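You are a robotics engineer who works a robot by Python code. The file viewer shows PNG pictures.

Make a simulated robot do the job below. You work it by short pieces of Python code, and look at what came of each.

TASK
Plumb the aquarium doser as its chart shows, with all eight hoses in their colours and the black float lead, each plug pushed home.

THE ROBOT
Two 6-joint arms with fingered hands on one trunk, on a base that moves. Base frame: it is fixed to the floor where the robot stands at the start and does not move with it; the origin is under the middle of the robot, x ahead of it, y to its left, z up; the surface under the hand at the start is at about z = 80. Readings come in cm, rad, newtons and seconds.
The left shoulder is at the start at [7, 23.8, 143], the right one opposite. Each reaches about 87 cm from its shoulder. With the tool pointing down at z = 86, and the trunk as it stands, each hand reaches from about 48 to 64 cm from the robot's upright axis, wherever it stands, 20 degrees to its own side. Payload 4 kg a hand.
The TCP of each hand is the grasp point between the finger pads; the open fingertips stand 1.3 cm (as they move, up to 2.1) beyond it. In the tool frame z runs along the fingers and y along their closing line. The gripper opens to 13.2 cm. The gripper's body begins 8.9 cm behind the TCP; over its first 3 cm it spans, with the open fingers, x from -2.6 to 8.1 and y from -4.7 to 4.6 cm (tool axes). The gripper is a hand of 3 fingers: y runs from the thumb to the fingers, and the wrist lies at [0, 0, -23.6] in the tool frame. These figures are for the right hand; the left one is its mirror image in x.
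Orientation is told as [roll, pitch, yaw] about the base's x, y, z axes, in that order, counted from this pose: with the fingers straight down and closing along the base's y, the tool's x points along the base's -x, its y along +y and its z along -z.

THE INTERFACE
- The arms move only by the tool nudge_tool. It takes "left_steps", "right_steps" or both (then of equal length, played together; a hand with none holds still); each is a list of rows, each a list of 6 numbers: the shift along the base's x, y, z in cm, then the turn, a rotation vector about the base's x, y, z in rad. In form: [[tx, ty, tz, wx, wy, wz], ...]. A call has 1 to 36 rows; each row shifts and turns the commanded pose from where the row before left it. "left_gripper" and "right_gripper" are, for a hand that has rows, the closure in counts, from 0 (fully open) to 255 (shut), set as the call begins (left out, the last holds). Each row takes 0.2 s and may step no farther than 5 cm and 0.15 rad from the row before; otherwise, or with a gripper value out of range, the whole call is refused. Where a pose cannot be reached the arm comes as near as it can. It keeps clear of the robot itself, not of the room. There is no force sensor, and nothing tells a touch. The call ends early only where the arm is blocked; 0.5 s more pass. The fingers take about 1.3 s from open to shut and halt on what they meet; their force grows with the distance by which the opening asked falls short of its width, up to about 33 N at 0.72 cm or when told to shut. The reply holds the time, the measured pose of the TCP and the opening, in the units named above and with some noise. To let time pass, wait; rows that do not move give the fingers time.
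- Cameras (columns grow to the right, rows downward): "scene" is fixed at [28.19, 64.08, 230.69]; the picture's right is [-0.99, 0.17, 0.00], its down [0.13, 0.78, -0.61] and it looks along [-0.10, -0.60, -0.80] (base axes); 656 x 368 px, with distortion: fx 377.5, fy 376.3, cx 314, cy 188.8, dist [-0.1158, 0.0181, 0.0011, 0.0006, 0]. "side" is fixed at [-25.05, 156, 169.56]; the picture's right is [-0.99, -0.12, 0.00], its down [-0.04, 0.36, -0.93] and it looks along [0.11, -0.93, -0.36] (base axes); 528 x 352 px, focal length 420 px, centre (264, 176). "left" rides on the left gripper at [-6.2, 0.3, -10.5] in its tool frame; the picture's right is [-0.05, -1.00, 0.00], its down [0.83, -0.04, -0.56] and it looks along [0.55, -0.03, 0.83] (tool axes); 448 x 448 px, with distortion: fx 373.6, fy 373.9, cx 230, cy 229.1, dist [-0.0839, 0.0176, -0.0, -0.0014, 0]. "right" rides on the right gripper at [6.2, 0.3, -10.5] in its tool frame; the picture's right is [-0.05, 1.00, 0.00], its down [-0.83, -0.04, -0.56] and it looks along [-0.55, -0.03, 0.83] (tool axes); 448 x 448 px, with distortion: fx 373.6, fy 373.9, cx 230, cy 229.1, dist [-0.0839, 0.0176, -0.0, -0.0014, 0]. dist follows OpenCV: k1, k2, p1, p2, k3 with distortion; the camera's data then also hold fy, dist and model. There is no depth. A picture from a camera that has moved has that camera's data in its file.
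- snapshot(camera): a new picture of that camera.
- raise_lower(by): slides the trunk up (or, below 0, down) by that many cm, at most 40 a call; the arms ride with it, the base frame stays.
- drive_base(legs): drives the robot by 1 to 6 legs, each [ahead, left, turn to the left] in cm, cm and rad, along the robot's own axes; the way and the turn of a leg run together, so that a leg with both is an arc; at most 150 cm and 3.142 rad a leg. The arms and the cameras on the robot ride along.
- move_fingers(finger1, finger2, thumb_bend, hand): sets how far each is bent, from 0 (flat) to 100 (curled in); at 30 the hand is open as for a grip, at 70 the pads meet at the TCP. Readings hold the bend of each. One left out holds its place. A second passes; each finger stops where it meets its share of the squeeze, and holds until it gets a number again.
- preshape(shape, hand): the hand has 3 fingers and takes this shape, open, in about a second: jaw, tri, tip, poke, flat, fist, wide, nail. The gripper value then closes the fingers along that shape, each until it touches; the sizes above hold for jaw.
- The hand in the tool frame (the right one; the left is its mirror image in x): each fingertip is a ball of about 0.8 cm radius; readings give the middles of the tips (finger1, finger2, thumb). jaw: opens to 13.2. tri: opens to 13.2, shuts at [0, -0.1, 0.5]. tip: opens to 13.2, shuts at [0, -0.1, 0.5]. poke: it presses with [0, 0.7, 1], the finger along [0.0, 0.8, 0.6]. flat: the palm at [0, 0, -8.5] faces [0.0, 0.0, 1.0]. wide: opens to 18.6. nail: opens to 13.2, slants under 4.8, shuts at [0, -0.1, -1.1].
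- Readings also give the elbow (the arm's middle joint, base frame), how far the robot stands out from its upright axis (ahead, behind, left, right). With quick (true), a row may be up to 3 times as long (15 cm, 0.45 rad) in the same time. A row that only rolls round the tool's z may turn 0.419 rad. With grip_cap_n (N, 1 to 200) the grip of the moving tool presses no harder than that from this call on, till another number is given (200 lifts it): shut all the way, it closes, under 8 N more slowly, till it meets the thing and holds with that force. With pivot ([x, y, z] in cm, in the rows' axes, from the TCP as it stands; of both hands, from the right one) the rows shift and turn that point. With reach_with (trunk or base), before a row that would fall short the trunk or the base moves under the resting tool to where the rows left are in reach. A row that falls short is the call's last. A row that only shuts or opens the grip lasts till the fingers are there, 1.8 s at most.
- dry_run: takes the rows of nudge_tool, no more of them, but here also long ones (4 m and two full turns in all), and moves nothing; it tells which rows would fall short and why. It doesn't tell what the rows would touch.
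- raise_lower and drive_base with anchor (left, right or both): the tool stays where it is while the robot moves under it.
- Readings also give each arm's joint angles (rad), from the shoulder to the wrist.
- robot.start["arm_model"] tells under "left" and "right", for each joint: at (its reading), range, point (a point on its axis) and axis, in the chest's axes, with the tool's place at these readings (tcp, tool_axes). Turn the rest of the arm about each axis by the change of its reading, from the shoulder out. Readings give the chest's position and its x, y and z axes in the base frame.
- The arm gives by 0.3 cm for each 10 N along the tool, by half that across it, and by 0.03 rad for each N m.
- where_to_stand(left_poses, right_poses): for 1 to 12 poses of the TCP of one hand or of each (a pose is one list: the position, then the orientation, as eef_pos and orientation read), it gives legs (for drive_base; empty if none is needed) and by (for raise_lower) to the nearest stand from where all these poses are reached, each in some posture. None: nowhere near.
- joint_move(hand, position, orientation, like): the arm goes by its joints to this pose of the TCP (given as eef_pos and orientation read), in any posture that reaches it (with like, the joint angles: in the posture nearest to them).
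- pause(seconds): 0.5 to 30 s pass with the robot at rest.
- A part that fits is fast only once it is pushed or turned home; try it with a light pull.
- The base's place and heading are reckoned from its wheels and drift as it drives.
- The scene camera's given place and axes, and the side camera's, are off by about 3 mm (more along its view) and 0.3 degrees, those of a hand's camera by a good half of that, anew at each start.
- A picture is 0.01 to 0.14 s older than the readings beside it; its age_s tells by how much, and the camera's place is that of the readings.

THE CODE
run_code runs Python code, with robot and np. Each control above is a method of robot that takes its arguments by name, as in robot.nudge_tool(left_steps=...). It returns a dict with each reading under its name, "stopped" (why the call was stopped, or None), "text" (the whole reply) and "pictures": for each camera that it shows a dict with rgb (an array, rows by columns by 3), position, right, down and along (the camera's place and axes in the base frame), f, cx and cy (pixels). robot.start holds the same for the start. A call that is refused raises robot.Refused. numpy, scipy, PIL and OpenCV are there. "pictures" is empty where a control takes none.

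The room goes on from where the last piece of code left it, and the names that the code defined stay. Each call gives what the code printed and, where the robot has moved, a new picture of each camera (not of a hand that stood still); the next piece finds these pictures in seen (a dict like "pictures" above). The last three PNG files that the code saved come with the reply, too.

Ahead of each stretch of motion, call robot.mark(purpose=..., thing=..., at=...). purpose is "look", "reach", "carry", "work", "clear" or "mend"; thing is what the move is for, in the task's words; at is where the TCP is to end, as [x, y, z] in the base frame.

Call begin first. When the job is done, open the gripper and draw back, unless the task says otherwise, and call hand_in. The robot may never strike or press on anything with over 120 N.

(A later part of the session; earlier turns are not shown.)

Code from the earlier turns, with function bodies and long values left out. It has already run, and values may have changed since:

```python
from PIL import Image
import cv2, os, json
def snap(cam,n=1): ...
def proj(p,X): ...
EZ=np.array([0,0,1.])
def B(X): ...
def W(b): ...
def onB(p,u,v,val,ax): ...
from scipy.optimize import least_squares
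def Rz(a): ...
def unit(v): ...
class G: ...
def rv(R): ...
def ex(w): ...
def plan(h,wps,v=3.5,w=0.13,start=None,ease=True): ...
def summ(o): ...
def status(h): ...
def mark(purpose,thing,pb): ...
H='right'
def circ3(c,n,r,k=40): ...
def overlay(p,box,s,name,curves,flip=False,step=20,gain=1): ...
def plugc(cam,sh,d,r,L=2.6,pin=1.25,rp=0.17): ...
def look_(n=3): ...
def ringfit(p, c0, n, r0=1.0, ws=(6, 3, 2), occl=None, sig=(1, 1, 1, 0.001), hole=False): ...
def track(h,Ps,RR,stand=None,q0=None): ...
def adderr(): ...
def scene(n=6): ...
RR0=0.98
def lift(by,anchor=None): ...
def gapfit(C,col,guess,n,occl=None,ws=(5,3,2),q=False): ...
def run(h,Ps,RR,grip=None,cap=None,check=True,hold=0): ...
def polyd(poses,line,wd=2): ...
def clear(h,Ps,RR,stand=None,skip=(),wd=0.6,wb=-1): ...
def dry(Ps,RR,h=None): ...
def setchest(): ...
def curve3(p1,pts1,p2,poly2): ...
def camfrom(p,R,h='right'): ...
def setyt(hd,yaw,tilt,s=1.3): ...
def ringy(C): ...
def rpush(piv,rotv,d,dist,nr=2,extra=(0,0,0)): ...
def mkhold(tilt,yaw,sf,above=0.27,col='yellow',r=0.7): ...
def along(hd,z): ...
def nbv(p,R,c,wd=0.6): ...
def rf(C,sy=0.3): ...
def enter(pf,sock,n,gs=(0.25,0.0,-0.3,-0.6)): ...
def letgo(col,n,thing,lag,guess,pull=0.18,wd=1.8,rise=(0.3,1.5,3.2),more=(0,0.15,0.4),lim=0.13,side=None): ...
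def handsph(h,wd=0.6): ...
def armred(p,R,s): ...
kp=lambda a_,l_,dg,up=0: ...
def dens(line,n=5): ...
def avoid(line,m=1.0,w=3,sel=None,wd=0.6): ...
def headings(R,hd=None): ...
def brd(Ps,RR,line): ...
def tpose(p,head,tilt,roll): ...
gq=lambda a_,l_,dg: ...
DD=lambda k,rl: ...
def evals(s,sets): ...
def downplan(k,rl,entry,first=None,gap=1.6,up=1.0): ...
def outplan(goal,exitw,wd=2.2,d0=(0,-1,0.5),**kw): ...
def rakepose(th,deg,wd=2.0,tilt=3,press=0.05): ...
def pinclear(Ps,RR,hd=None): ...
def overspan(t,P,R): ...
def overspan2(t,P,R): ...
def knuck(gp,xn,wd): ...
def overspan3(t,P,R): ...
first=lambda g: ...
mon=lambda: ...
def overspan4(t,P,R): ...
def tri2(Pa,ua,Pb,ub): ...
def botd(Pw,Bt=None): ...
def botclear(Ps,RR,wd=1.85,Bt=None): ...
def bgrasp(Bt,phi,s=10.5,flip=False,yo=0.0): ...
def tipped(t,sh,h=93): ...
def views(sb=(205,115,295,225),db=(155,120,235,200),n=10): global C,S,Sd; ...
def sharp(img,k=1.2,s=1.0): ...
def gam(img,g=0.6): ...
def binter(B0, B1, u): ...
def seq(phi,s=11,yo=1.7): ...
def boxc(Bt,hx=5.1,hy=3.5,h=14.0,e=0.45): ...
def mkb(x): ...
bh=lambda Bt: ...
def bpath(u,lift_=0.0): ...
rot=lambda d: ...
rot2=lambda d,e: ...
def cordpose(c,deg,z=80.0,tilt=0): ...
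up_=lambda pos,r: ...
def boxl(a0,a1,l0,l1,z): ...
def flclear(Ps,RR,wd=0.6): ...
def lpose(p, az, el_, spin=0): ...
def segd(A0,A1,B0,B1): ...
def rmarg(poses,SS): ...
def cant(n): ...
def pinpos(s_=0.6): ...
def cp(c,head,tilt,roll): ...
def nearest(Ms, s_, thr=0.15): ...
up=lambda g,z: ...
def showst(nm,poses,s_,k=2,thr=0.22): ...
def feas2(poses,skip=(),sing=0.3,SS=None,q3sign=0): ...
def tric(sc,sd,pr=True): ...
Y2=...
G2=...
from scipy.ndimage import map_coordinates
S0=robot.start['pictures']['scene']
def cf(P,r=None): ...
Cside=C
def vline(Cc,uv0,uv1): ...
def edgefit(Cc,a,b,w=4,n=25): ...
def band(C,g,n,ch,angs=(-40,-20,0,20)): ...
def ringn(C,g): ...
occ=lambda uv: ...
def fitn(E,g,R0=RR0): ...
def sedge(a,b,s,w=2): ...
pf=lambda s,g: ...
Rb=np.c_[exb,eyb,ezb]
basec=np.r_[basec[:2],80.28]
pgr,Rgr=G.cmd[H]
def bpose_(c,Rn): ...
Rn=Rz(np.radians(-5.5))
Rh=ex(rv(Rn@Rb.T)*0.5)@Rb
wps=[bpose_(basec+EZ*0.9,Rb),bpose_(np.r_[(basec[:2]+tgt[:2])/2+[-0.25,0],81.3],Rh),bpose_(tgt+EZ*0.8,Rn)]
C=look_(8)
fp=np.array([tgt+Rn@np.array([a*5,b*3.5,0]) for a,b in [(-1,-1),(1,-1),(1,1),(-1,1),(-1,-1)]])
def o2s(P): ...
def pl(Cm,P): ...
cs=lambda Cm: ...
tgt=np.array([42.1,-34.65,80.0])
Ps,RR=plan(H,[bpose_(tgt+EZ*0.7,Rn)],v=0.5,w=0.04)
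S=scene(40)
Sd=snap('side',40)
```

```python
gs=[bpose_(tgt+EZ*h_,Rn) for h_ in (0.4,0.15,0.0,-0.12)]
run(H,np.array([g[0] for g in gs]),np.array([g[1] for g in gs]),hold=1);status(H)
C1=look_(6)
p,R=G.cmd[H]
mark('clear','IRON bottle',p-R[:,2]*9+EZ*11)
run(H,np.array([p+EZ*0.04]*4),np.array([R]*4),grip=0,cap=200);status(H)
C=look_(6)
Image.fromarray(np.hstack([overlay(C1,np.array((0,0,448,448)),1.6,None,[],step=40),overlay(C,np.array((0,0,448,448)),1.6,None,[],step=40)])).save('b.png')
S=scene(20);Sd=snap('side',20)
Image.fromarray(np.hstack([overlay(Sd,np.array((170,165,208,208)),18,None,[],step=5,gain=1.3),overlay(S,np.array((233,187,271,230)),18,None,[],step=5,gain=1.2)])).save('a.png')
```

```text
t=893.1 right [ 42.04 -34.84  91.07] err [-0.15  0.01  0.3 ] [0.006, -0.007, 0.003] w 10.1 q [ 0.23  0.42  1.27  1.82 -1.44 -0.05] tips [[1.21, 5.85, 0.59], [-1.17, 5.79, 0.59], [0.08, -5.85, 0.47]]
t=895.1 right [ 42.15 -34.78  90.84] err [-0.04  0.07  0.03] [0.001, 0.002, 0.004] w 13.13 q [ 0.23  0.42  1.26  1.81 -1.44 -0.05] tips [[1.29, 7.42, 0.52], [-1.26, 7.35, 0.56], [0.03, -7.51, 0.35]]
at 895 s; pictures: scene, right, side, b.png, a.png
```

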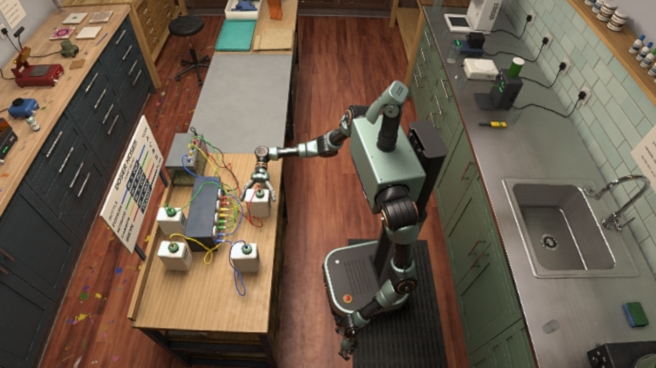

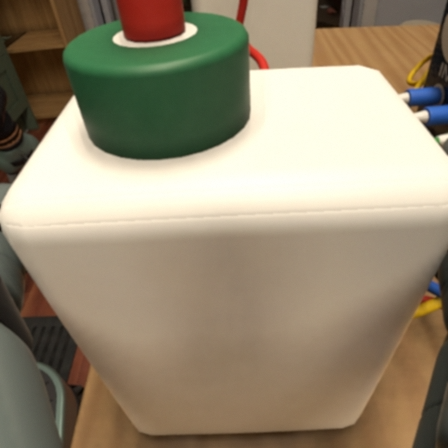

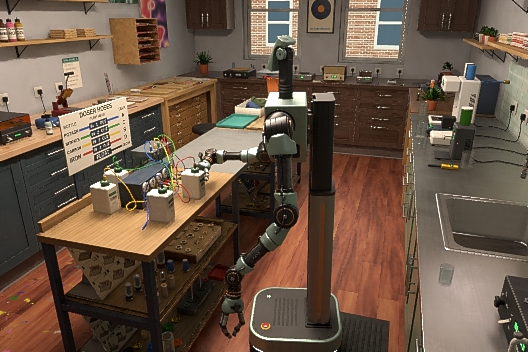

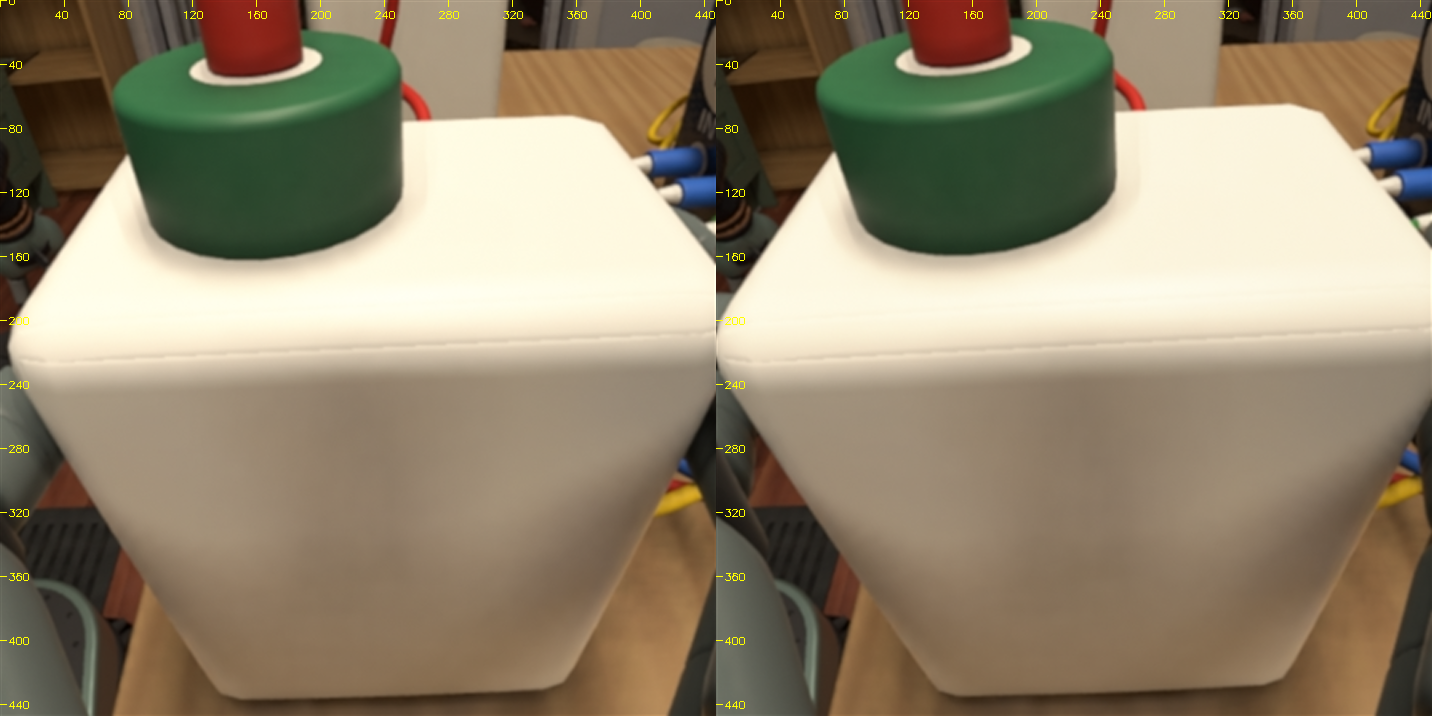

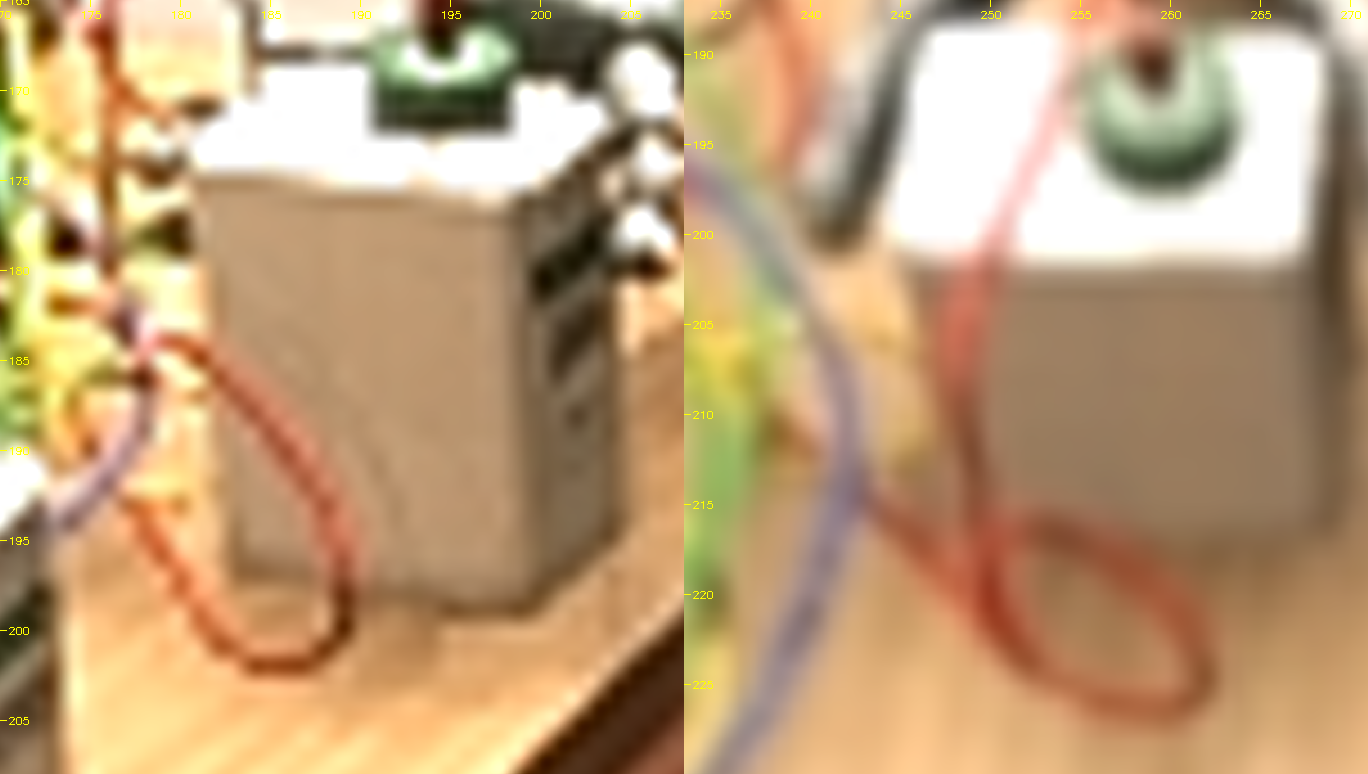

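```python
p,R=G.cmd[H]
PF=tpose((46.5,-48,100),224,-80,0)
wps=[(p-R[:,2]*3+EZ*1.0,R),(p-R[:,2]*7+EZ*4,R),PF]
Ps,RR=plan(H,wps,v=2.2,w=0.1)
o=track(H,Ps,RR);print(len(Ps),summ(o),'q1max',max(x_[0][1] for x_ in o))
bt=np.array([tgt+Rn@np.array([a*5,b*3.5,14.2]) for a,b in [(-1,-1),(1,-1),(1,1),(-1,1),(-1,-1)]])
print(polyd(list(zip(Ps,RR)),bt,13));print(polyd(list(zip(Ps,RR)),G2+[0,2.5,0],13));print(polyd(list(zip(Ps,RR)),Y2+[0,2.5,0],13))
print(clear(H,Ps,RR,wd=13,skip=('FR','cFR','pI','sp1','sp2')),dry(Ps,RR))
c=camfrom(*PF);print(c['position'],[proj(c,W(np.array([60.6,y_,84.3]))).round() for y_ in (-16,-26.5,-37,-45)])
```

```text
13 rows 13 minmargin 0.38@10 maxstep 0.15 endq [-0.27  1.    1.82  2.44 -0.4   0.02] elbowz 100 q1max 1.0143190335393384
[2.  1.7 2.4 3.7 5.  5.6 6.1 6.6 6.9 6.9 6.8 6.7 6.6]
[14.3 13.5 13.1 12.8 12.5 12.1 11.8 11.7 11.6 11.4 11.2 10.8 10.6]
[12.3 12.3 12.7 13.4 13.7 14.  14.4 14.8 15.1 15.2 15.3 15.2 15.1]
{'blk': (3.8, 1, 7)} True
[ 29.68 -60.79 107.93] [array([131., 140.]), array([185., 171.]), array([258., 211.]), array([329., 251.])]
at 895 s; pictures: scene, side
```

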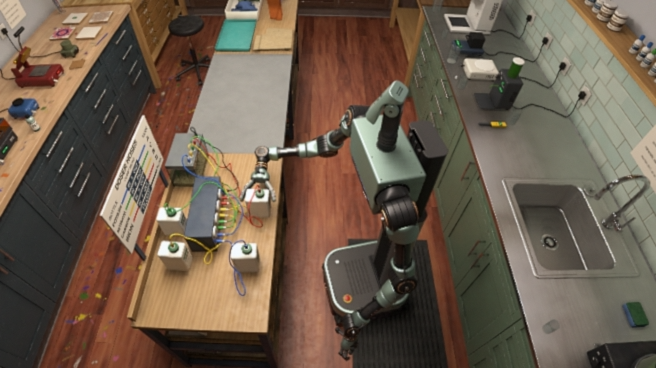

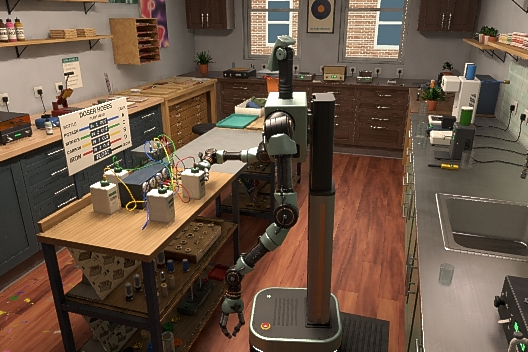

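```python
PF=tpose((46.8,-48.5,100),229,-78,0)
Ps,RR=plan(H,[wps[0],wps[1],PF],v=2.2,w=0.1);assert dry(Ps,RR)
mark('clear','hand clear of the bottles and hoses',PF[0])
run(H,Ps,RR);status(H);adderr()
C=look_(40)
overlay(C,np.array((0,0,448,448)),2.3,'a.png',[],gain=1.2,step=40)
overlay(C,np.array((120,110,390,290)),5,'b.png',[],gain=1.5,step=20);
```

```text
t=898.5 right [ 46.79 -48.47 100.22] err [-0.01  0.03  0.22] [0.005, 0.0, 0.003] w 13.12 q [-0.19  0.99  1.74  2.33 -0.56  0.12] tips [[1.18, 7.38, 0.63], [-1.26, 7.35, 0.56], [0.03, -7.51, 0.35]]
at 899 s; pictures: scene, right, side, a.png, b.png
```

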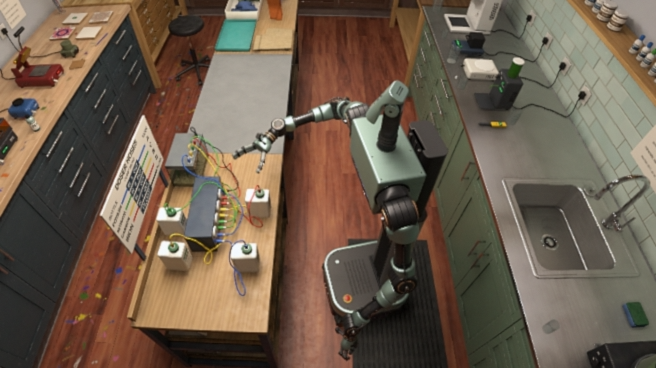

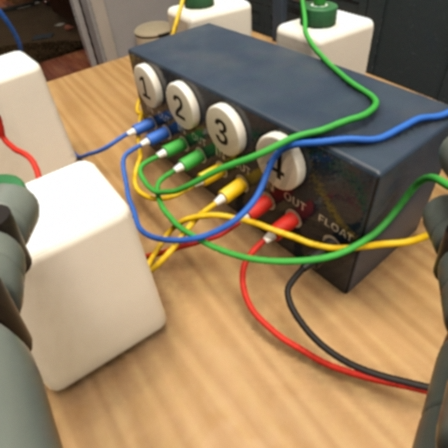

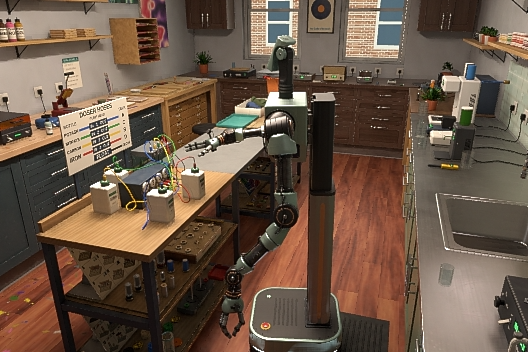

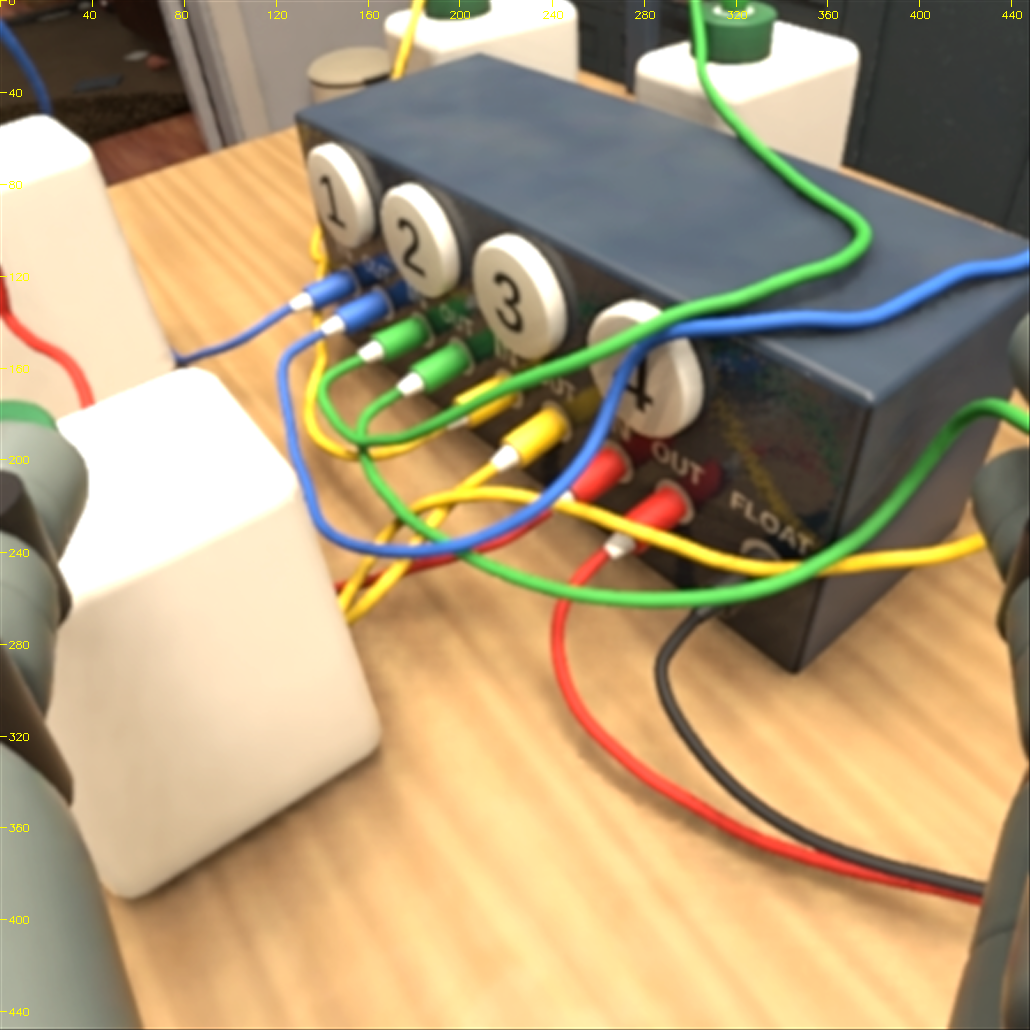

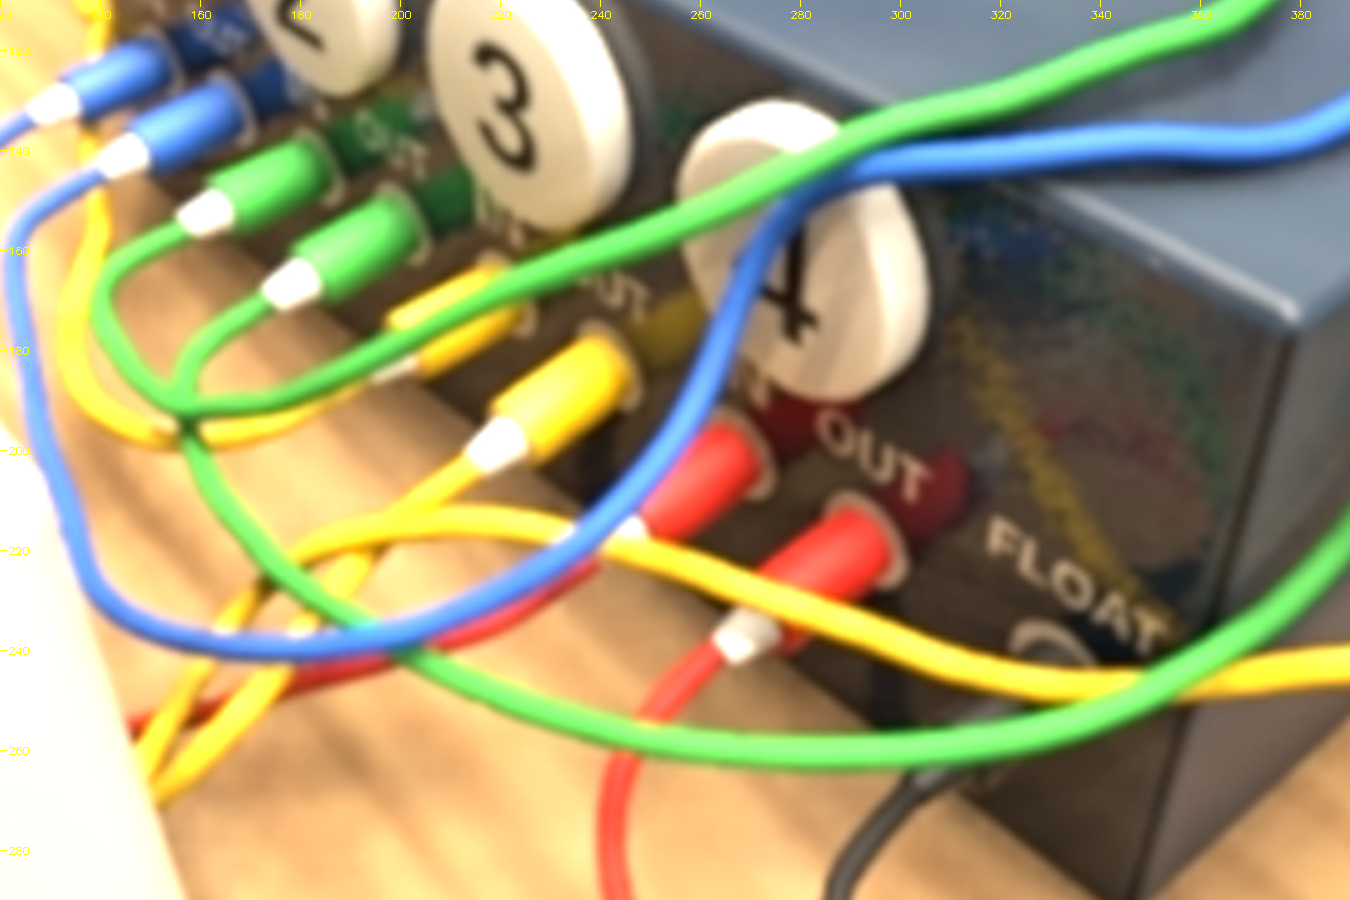

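```python
nD=unit([-1,0.035,0])
ringpx={'IN1':('blue',150.5,120.8),'OUT1':('blue',164.5,131),'IN2':('green',182,142.8),'OUT2':('green',199.3,154.8),'IN3':('yellow',220,169.3),'OUT3':('yellow',241,183),'IN4':('red',266.5,200.3),'OUT4':('red',292.5,217.5)}
ims=[]
for k_,(col,u,v) in ringpx.items():
    g=onB(C,u,v,84.45,2)
    def oc(uv,u=u,v=v,k_=k_):
        m=np.ones(len(uv),bool)
        if k_=='IN3': m&=np.abs((uv[:,1]-170)+0.5*(uv[:,0]-216))>5.5
        if k_=='IN4': m&=(uv[:,0]+0.65*(uv[:,1]-200))>259
        if k_=='OUT4': m&=np.abs((uv[:,1]-229)-0.36*(uv[:,0]-276))>5
        return m*1.0
    try:
        x_,y_=gapfit(C,col,g,nD,occl=oc,q=True,ws=(2.5,2,1.5));print(k_,end=' ');x_,y_=gapfit(C,col,x_[:3],nD,occl=oc,ws=(1.5,1.5))
        m=G.gm;cur=plugc(C,m[0],m[1],m[2],m[3],0.01)[:2]+[proj(C,circ3(W(x_[:3]),W(nD),x_[3]))]
    except Exception as e: print(k_,'fail',e);cur=[]
    ims.append(overlay(C,np.array([u-32,v-14,u+14,v+26]).round().astype(int),8,None,cur,gain=1.6,step=10))
Image.fromarray(np.vstack([np.hstack(ims[:4]),np.hstack(ims[4:])])).save('a.png')
```

```text
IN1 ring [ 61.03 -15.96  84.23   1.15] gap -0.127 lat -0.074 r 0.692 yaw 0.7 rms 0.68
OUT1 ring [ 60.87 -19.48  84.58   0.98] gap -0.152 lat -0.115 r 0.679 yaw -1.5 rms 0.60
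IN2 ring [ 60.8  -23.16  84.61   0.99] gap -0.153 lat -0.154 r 0.615 yaw 1.2 rms 0.45
OUT2 ring [ 60.71 -26.41  84.61   1.02] gap -0.158 lat -0.073 r 0.678 yaw -3.1 rms 0.48
IN3 ring [ 60.6  -30.09  84.62   1.  ] gap -0.081 lat -0.066 r 0.721 yaw -0.9 rms 0.24
OUT3 ring [ 60.61 -33.25  84.5    1.  ] gap -0.098 lat 0.020 r 0.733 yaw -4.5 rms 0.33
IN4 ring [ 60.56 -36.98  84.53   0.97] gap -0.197 lat 0.037 r 0.725 yaw -1.9 rms 0.58
OUT4 ring [ 60.56 -40.2   84.46   1.  ] gap -0.226 lat -0.001 r 0.703 yaw -0.9 rms 0.50
at 899 s; pictures: a.png
```

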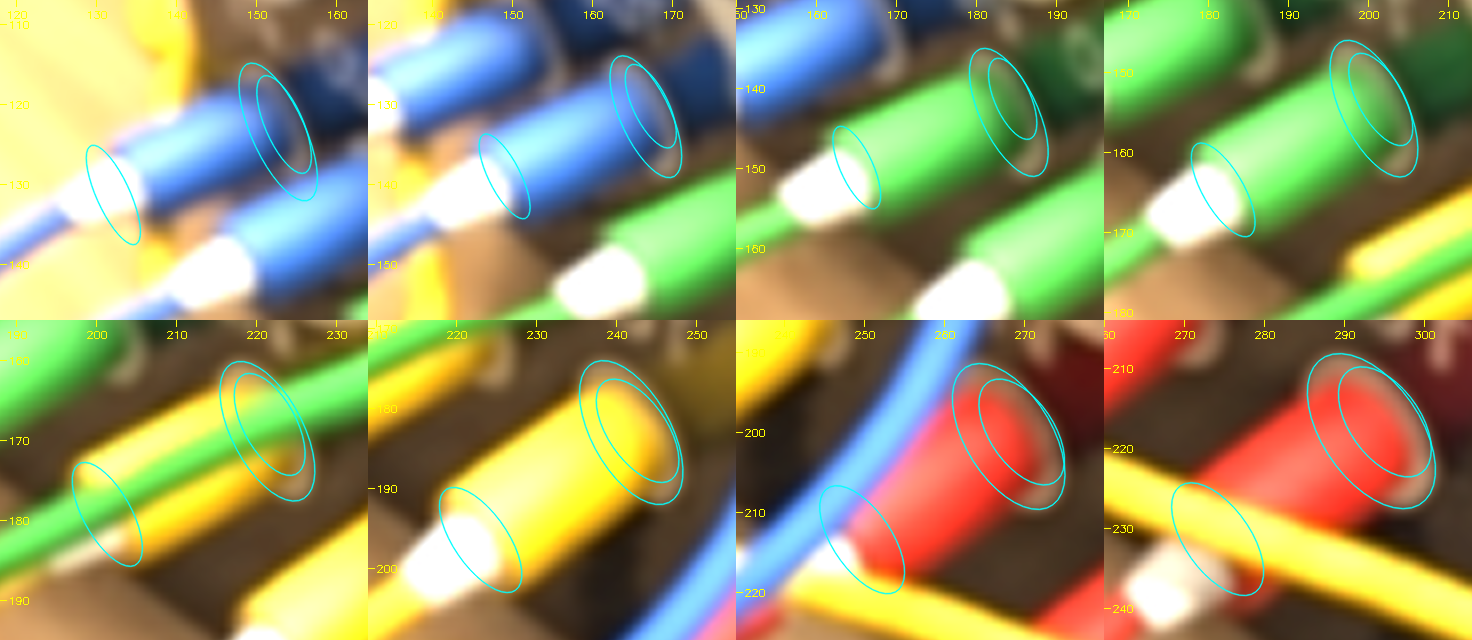

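```python
img=C['rgb'].astype(float);wh=(img.min(2)/255)**2.2
# ring centres on one straight line in the face
rc=np.array([[60.87,-19.48,84.58],[60.8,-23.16,84.61],[60.71,-26.41,84.61],[60.6,-30.09,84.62],[60.61,-33.25,84.5],[60.56,-36.98,84.53],[60.56,-40.2,84.46]])
cones={'IN1':(130.5,131),'OUT1':(144.5,141.5),'IN2':(161,152.8),'OUT2':(178.3,166.5),'OUT3':(219.5,199),'OUT4':(269,237)}
k=np.polyfit(rc[:,1],rc[:,0],1);print(k)
for k_,(u,v) in cones.items():
    uu,vv=np.meshgrid(np.arange(int(u)-9,int(u)+10),np.arange(int(v)-9,int(v)+10));w_=wh[vv,uu]*(np.hypot(uu+.5-u,vv+.5-v)<8);w_=np.clip(w_/w_.max()-0.45,0,0.35)
    cu,cv_=((uu+.5)*w_).sum()/w_.sum(),((vv+.5)*w_).sum()/w_.sum()
    P=onB(C,cu,cv_,84.55,2)
    # on the plug's axis: same height and same lateral place as its ring
    i=['IN1','OUT1','IN2','OUT2','IN3','OUT3','IN4','OUT4'].index(k_);g=rc[i-1] if i else rc[0]+[0.05,3.25,0]
    g=np.r_[np.polyval(k,g[1]),g[1],84.55];s_=least_squares(lambda s:proj(C,W(g+unit([-1,k[0],0])*s[0]))-[cu,cv_],[3.0])
    print(k_,round(cu,1),round(cv_,1),'along axis %.2f'%s_.x[0],'res',s_.fun.round(1))
overlay(C,np.array((300,225,350,280)),14,'b.png',[],gain=2.6,step=10)
Cs_=overlay(Cside,np.array((350,180,448,310)),7,'a.png',[],gain=1.7,step=10)
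img=Cside['rgb'].astype(float);wh=(img.min(2)/255)**2.2
for k_,(u,v),g in [('IN1',(366,201.5),rc[0]+[0.05,3.25,0]),('OUT1',(378.7,219.5),rc[0]),('IN2',(394,241),rc[1]),('OUT2',(409.5,267),rc[2]),('IN3',(428,295),rc[3])]:
    uu,vv=np.meshgrid(np.arange(int(u)-9,int(u)+10),np.arange(int(v)-9,int(v)+10));w_=wh[vv,uu]*(np.hypot(uu+.5-u,vv+.5-v)<8.5);w_=np.clip(w_/w_.max()-0.45,0,0.35)
    cu,cv_=((uu+.5)*w_).sum()/w_.sum(),((vv+.5)*w_).sum()/w_.sum()
    g=np.r_[np.polyval(k,g[1]),g[1],84.55];s_=least_squares(lambda s:proj(Cside,W(g+unit([-1,k[0],0])*s[0]))-[cu,cv_],[3.0])
    print('side',k_,'along axis %.2f'%s_.x[0],'res',s_.fun.round(1))
```

```text
[ 0.02 61.14]
IN1 131.1 131.2 along axis 3.08 res [0.2 0.5]
OUT1 144.8 141.5 along axis 3.08 res [0.1 0.3]
IN2 161.7 152.6 along axis 3.00 res [0.7 1.4]
OUT2 178.7 166.9 along axis 3.04 res [-0.2 -0.5]
OUT3 219.8 198.8 along axis 3.07 res [-1.4 -2.4]
OUT4 267.1 239.3 along axis 3.49 res [-1.8 -2.5]
side IN1 along axis 2.34 res [-0.  -0.4]
side OUT1 along axis 2.29 res [-0.1 -1.1]
side IN2 along axis 2.19 res [-0.  -0.3]
side OUT2 along axis 2.27 res [-0.4 -2.8]
side IN3 along axis 2.34 res [-0.2 -1.2]
at 899 s; pictures: b.png, a.png
```

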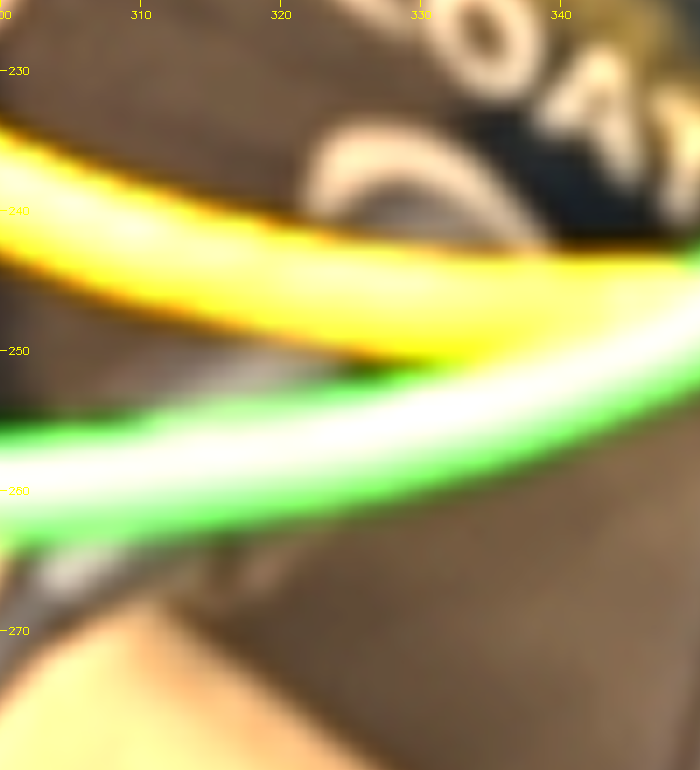

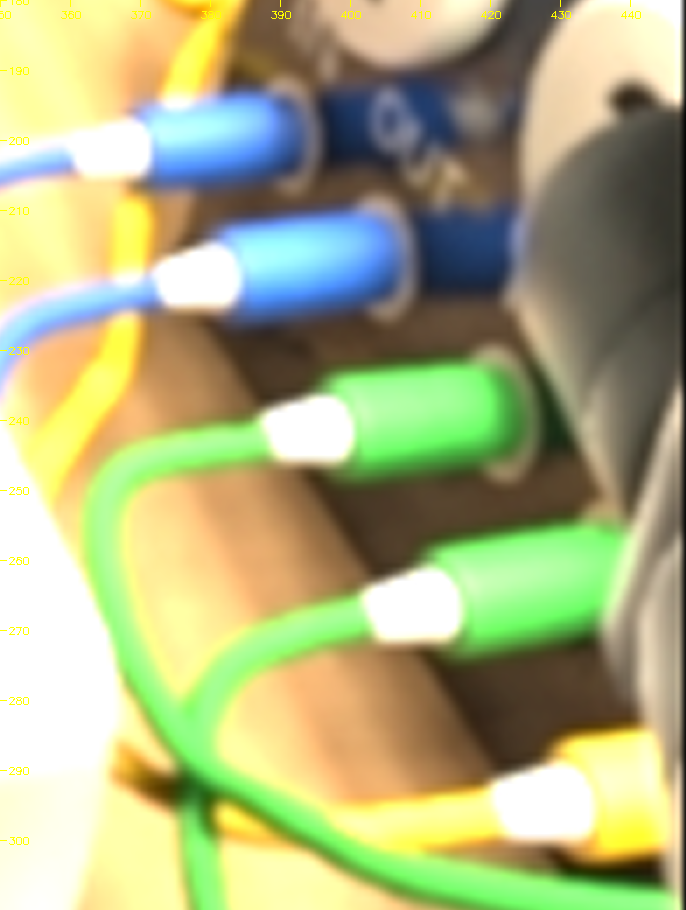

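```python
lin=(C['rgb'].astype(float)/255)**2.2
def band2(g,ch,angs):
    o_=B(C['position']);v=unit(o_-g);h=unit(v-nD*(v@nD));el=np.arcsin(v@nD);out=[]
    for a in angs:
        d=ex(nD*np.radians(a))@h;rr=np.linspace(0.2,1.45,126);uv=np.array([proj(C,W(g+d*r_)) for r_ in rr])
        pr=map_coordinates(lin[...,ch],[uv[:,1]-0.5,uv[:,0]-0.5],order=1)
        i=30+pr[30:100].argmax();j=pr[:i].argmin();lo=pr[j];hi=pr[i:].min();pk=pr[i];j2=i+pr[i:].argmin()
        ri=np.interp((lo+pk)/2,pr[j:i+1],rr[j:i+1]);ro=np.interp(-(hi+pk)/2,-pr[i:j2+1],rr[i:j2+1])
        out.append((a,round(float(ri),2),round(float(ro),2),round(float(ro-ri),2)))
    print('el %.0f'%np.degrees(el),out)
for nm,g,ch in [('OUT2',rc[2],0),('OUT3',rc[4],2),('IN4',rc[5],1),('OUT4',rc[6],1)]:
    print(nm,end=' ');band2(g,ch,(-60,-30,0,30,60))
gF=np.array([60.45,-44.95,84.4])
gF,E,e=ringfit(C,gF,nD,RR0,sig=[0.001,1,1,0.001],ws=(6,3,2),occl=lambda uv:1.0*(uv[:,1]<241));print(gF,e,len(E))
print('FLOAT',end=' ');band2(gF[:3],0,(-60,-40,-20,0,20,40,60))
cs=[proj(C,circ3(W(gF[:3]),W(nD),RR0)),proj(C,circ3(W(gF[:3]),W(nD),0.678)),proj(C,circ3(W(gF[:3]+nD*2.64),W(nD),0.678))]
a=overlay(C,np.array((295,225,345,280)),12,None,cs,gain=2.2,step=10)
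cs=[]
for g in (rc[5],rc[6]): cs+=[proj(C,circ3(W(g),W(nD),RR0)),proj(C,circ3(W(g),W(nD),0.69)),proj(C,circ3(W(g+nD*2.64),W(nD),0.69)),proj(C,circ3(W(g+nD*3.7),W(nD),0.33))]
b=overlay(C,np.array((230,190,305,245)),12,None,cs,gain=1.5,step=10)
Image.fromarray(np.hstack([b,a])).save('a.png')
```

```text
OUT2 el 26 [(-60, 0.77, 1.08, 0.31), (-30, 0.67, 1.1, 0.43), (0, 0.39, 0.98, 0.6), (30, 0.46, 0.95, 0.49), (60, 0.56, 0.94, 0.39)]
OUT3 el 30 [(-60, 0.79, 1.08, 0.29), (-30, 0.66, 1.08, 0.43), (0, 0.35, 0.97, 0.62), (30, 0.35, 1.05, 0.71), (60, 0.65, 0.97, 0.31)]
IN4 el 32 [(-60, 0.7, 1.02, 0.32), (-30, 0.55, 0.99, 0.43), (0, 0.52, 0.98, 0.46), (30, 0.54, 0.95, 0.41), (60, 0.55, 0.94, 0.39)]
OUT4 el 34 [(-60, 0.73, 1.04, 0.3), (-30, 0.63, 1.02, 0.39), (0, 0.56, 0.99, 0.43), (30, 0.58, 0.95, 0.37), (60, 0.59, 0.93, 0.34)]
[ 60.45 -44.61  84.55   0.98] 0.24282803160949684 19
FLOAT el 36 [(-60, 0.31, 0.87, 0.55), (-40, 0.57, 1.28, 0.7), (-20, 0.67, 1.02, 0.35), (0, 0.6, 0.94, 0.34), (20, 0.59, 0.92, 0.33), (40, 0.56, 0.89, 0.33), (60, 0.56, 0.86, 0.3)]
at 899 s; pictures: a.png
```

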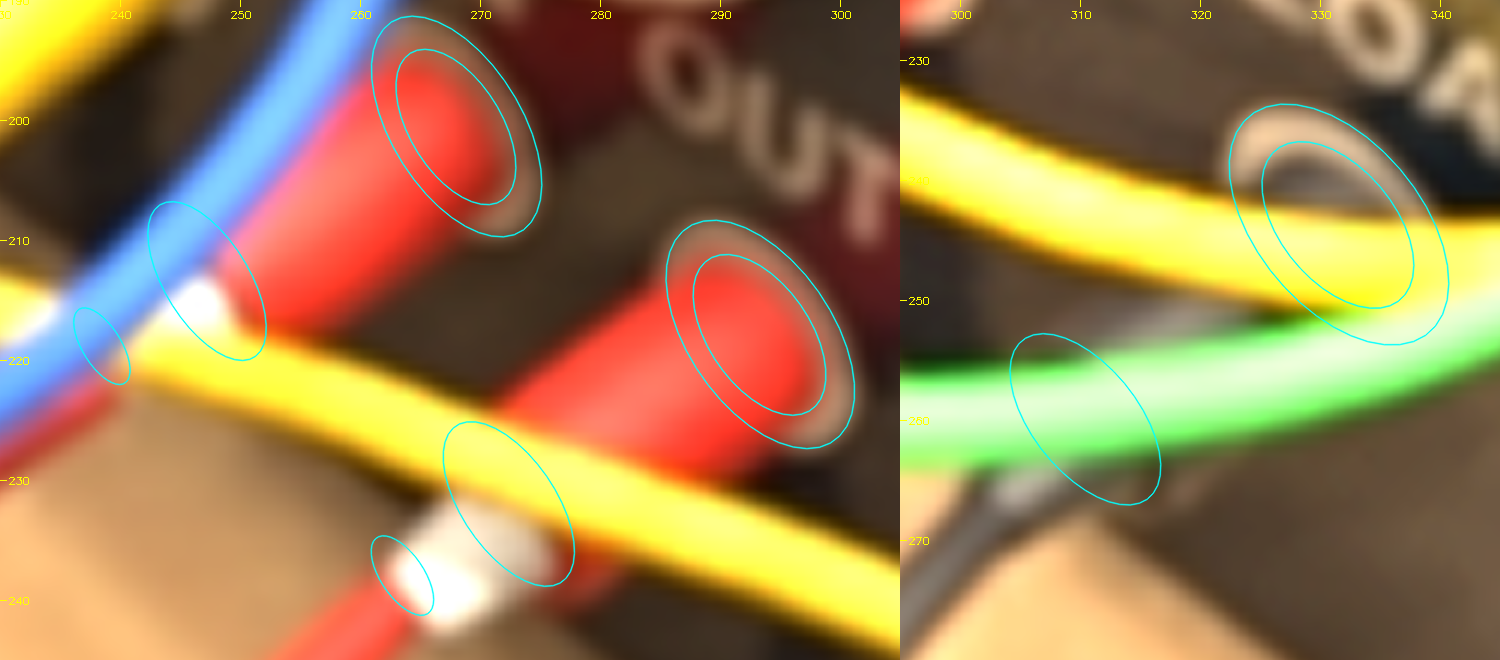

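```python
p,R=G.cmd[H]
mark('clear','hand clear of the bottles and hoses',p+EZ*12)
lift(12);setchest()
S=scene(24);Sd=snap('side',16);C=look_(16)
box=np.array((125,110,295,305))
Image.fromarray(np.hstack([overlay(S0,box,4.5,None,[],step=20),overlay(S,box,4.5,None,[],step=20)])).save('a.png')
overlay(Sd,np.array((80,125,215,230)),9,'b.png',[],step=10)
overlay(C,np.array((0,0,448,448)),2.3,'c.png',[],gain=1.15,step=40)
print('IRON cap shift',onB(S,259.3,192.4,96.3,2)-onB(S,254,196.3,96.3,2))
a=np.array([onB(S,u,v,94,2) for u,v in [(202,176),(224.5,176.5),(213.5,236),(187.5,235.5)]]);b=np.array([onB(S,u,v,94,2) for u,v in [(195,176.5),(219,176.5),(211.5,236),(185,235.5)]])
print('doser shift',(b-a).mean(0),'turn',[round(float(np.degrees(np.arctan2(*(q_[2]+q_[3]-q_[0]-q_[1])[[0,1]]))),1) for q_ in (a,b)])
```

```text
t=900.5 right [ 46.69 -48.51 112.07] err [-0.11 -0.01  0.07] [0.004, 0.001, 0.002] w 13.12 q [-0.2   1.    1.75  2.34 -0.56  0.11] tips [[1.18, 7.38, 0.63], [-1.26, 7.35, 0.56], [0.03, -7.51, 0.35]]
[-15.2  -23.85 140.16   0.15]
IRON cap shift [-2.14 -2.17  0.  ]
doser shift [1.96 0.1  0.  ] turn [0.1, -3.5]
at 901 s; pictures: scene, right, left, side, a.png, b.png, c.png
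```

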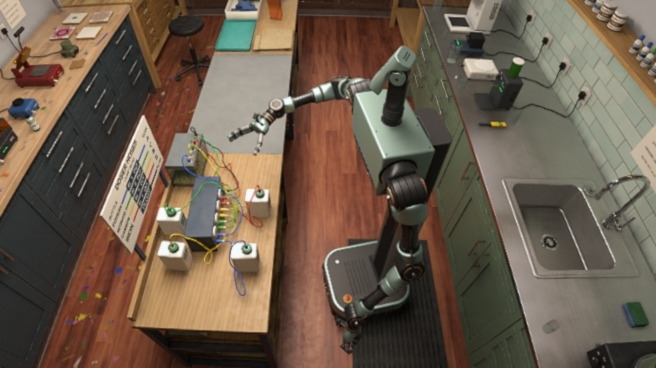

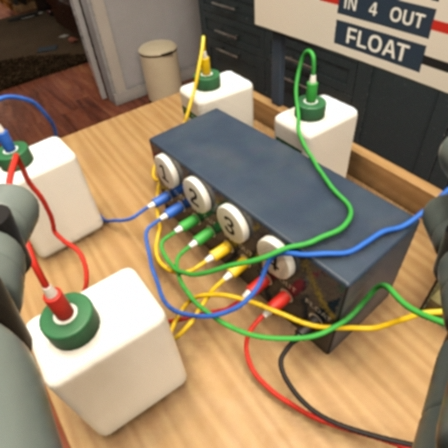

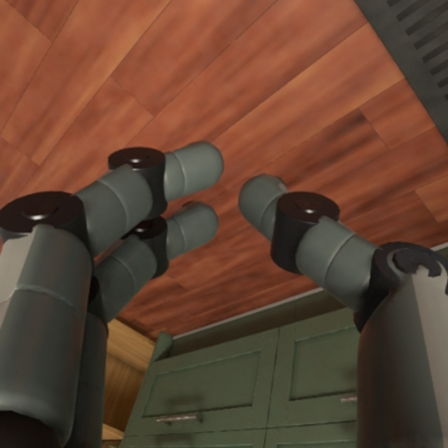

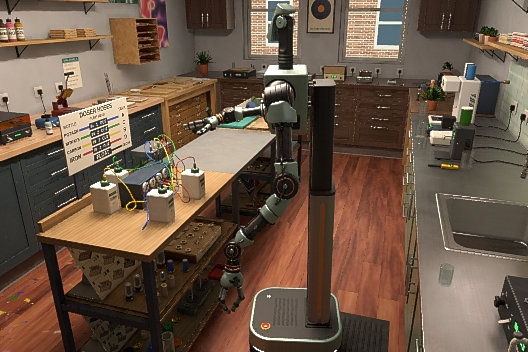

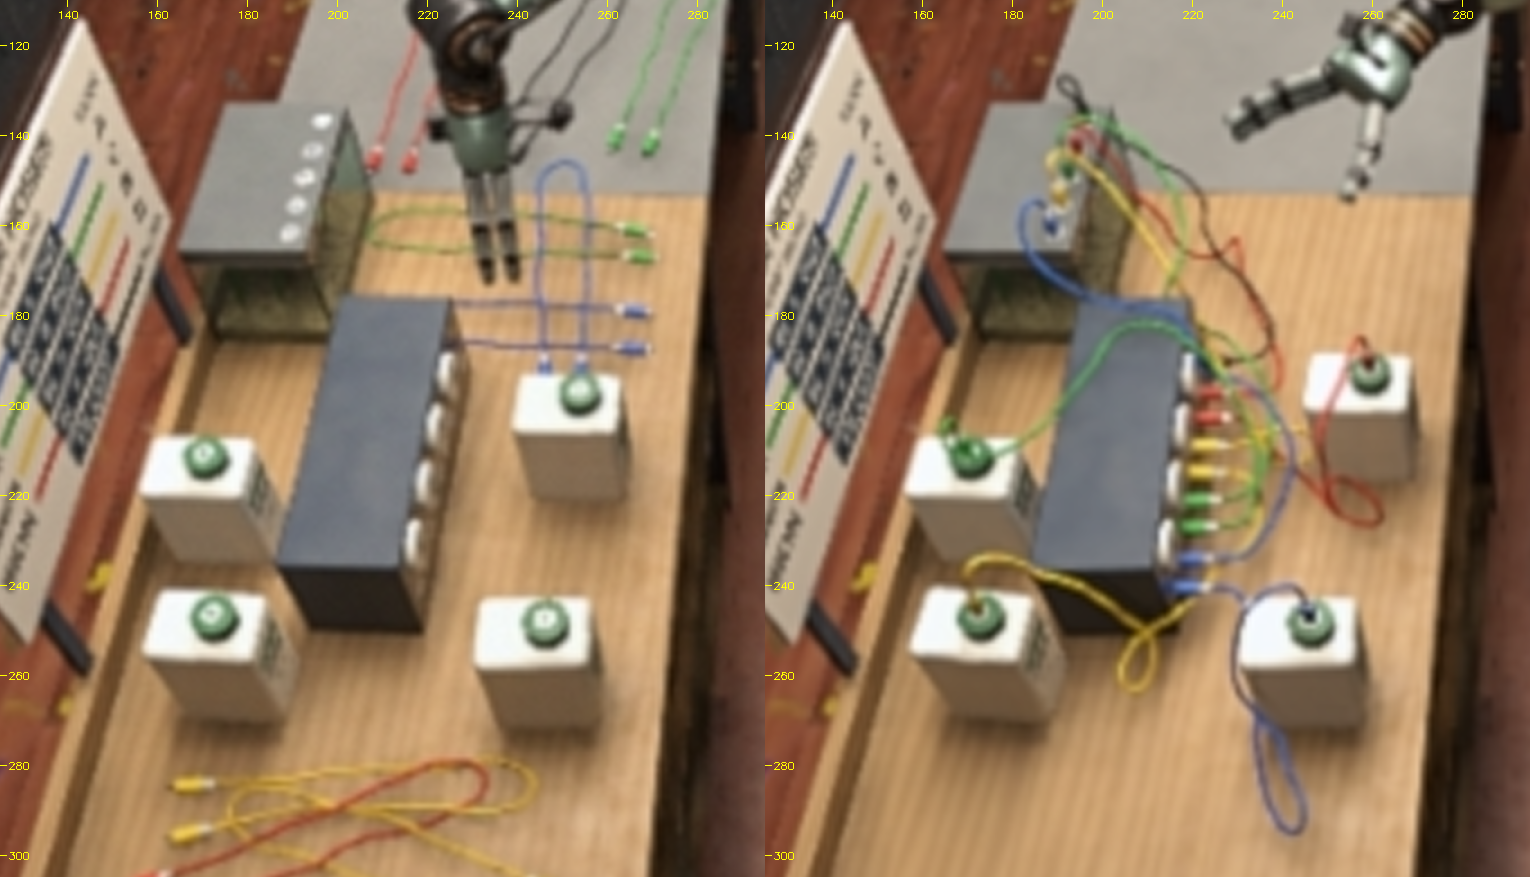

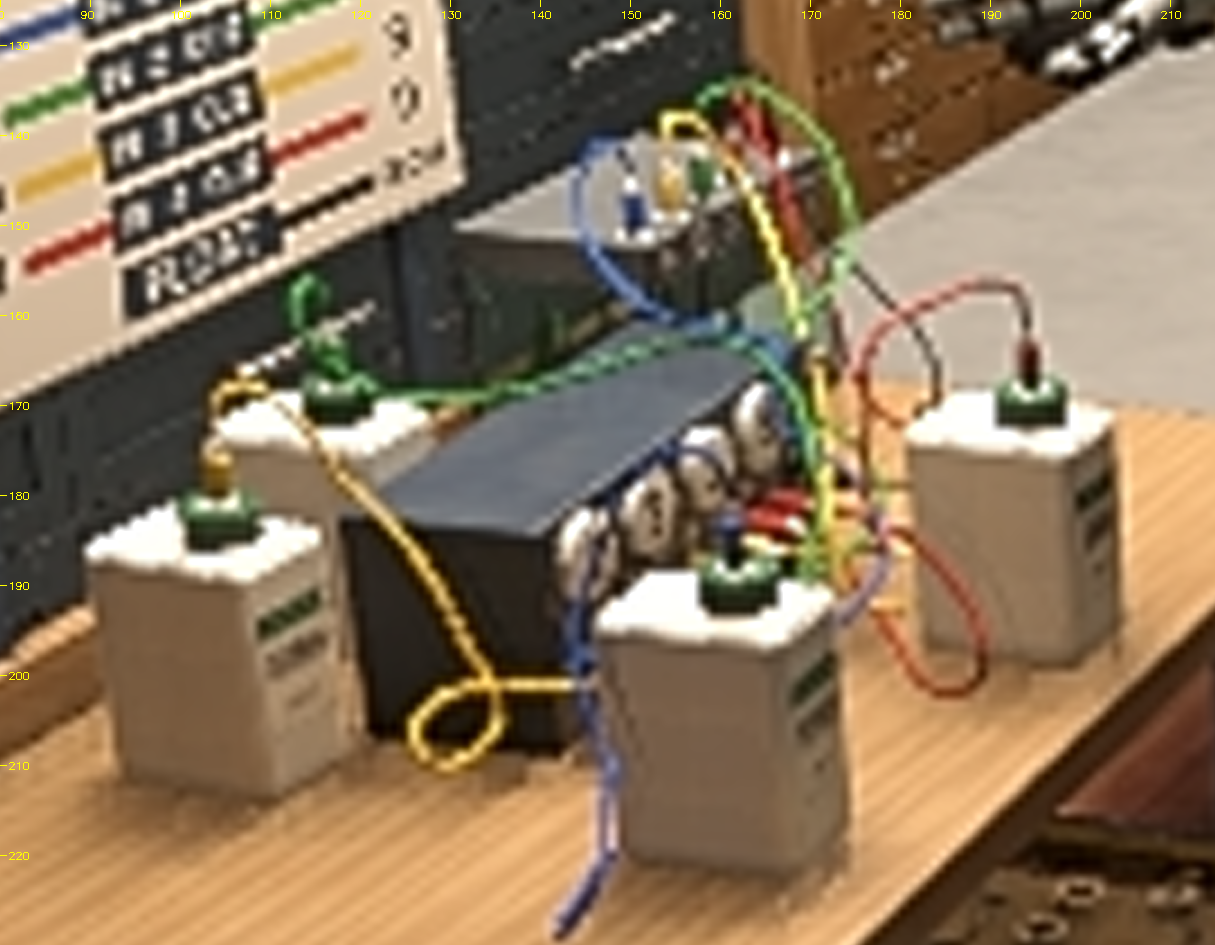

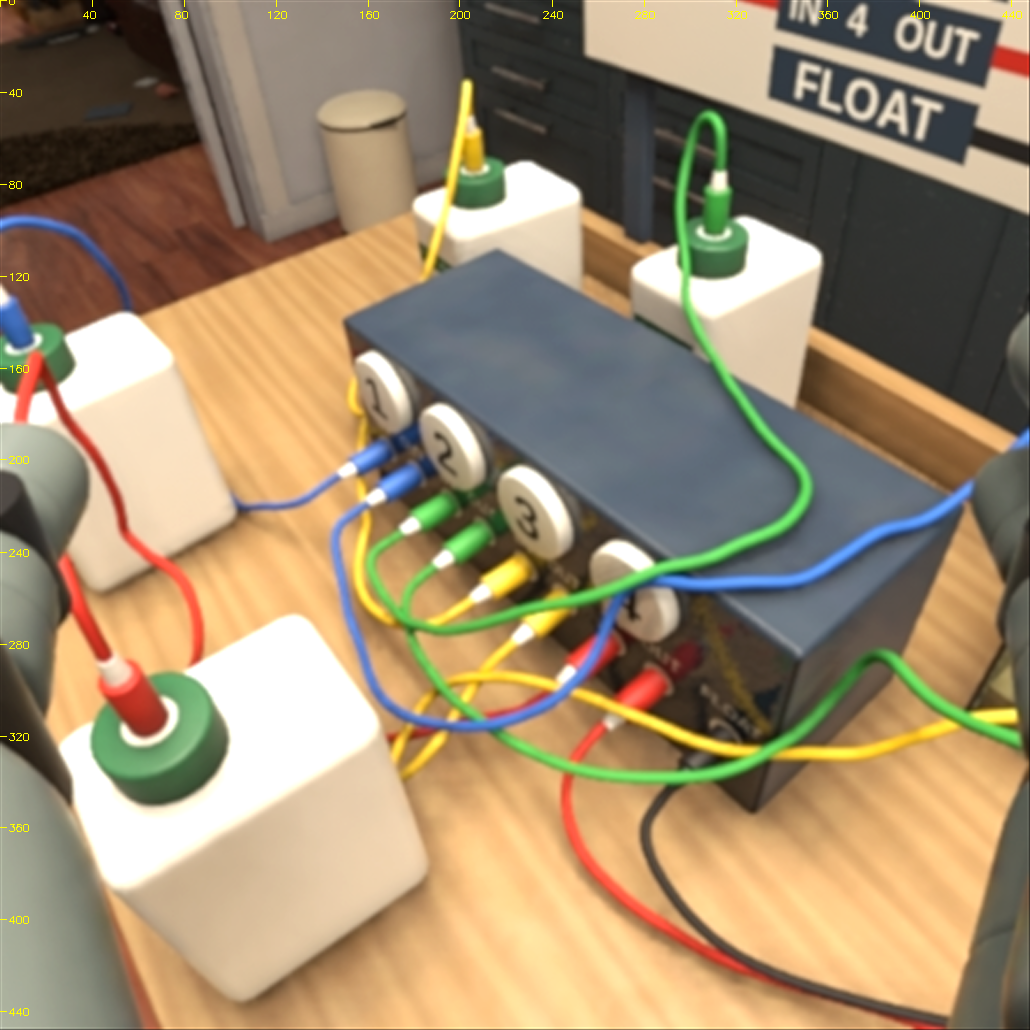

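```python
C=look_(40);ims=[]
for nm,col,(u,v),hw in [('IRON','red',(65,312),30),('POTASH','blue',(10,149),18),('CARBON','yellow',(206,72.5),15),('NITRATE','green',(311.5,101),16)]:
    g=onB(C,u,v,96.3,2);print(nm,end=' ')
    try:
        x_,y_=gapfit(C,col,g,EZ,occl=None,q=True,ws=(3,2,1.5));x_,y_=gapfit(C,col,x_[:3],EZ,occl=None,ws=(1.5,1.5))
    except Exception as e: print('fail',e)
    u0=max(0,int(u-hw));im=overlay(C,np.array([u0,int(v-1.4*hw),u0+2*hw,int(v-1.4*hw)+2*hw]),10,None,[],gain=1.1,step=10);ims.append(cv2.resize(im,(480,480),interpolation=cv2.INTER_CUBIC))
Image.fromarray(np.vstack([np.hstack(ims[:2]),np.hstack(ims[2:])])).save('a.png')
```

```text
IRON ring [ 40.51 -35.    96.3    0.98] gap 0.068 lat 0.001 r 0.651 yaw -0.4 rms 0.19
POTASH ring [45.12 -7.67 96.3   1.01] gap 0.184 lat -0.039 r 0.679 yaw -0.3 rms 0.43
CARBON ring [75.29 -9.26 96.3   1.02] gap 0.296 lat 0.022 r 0.708 yaw -1.3 rms 0.77
NITRATE ring [ 79.27 -26.66  96.3    1.04] gap 0.248 lat -0.046 r 0.682 yaw -0.9 rms 0.49
at 901 s; pictures: a.png
```

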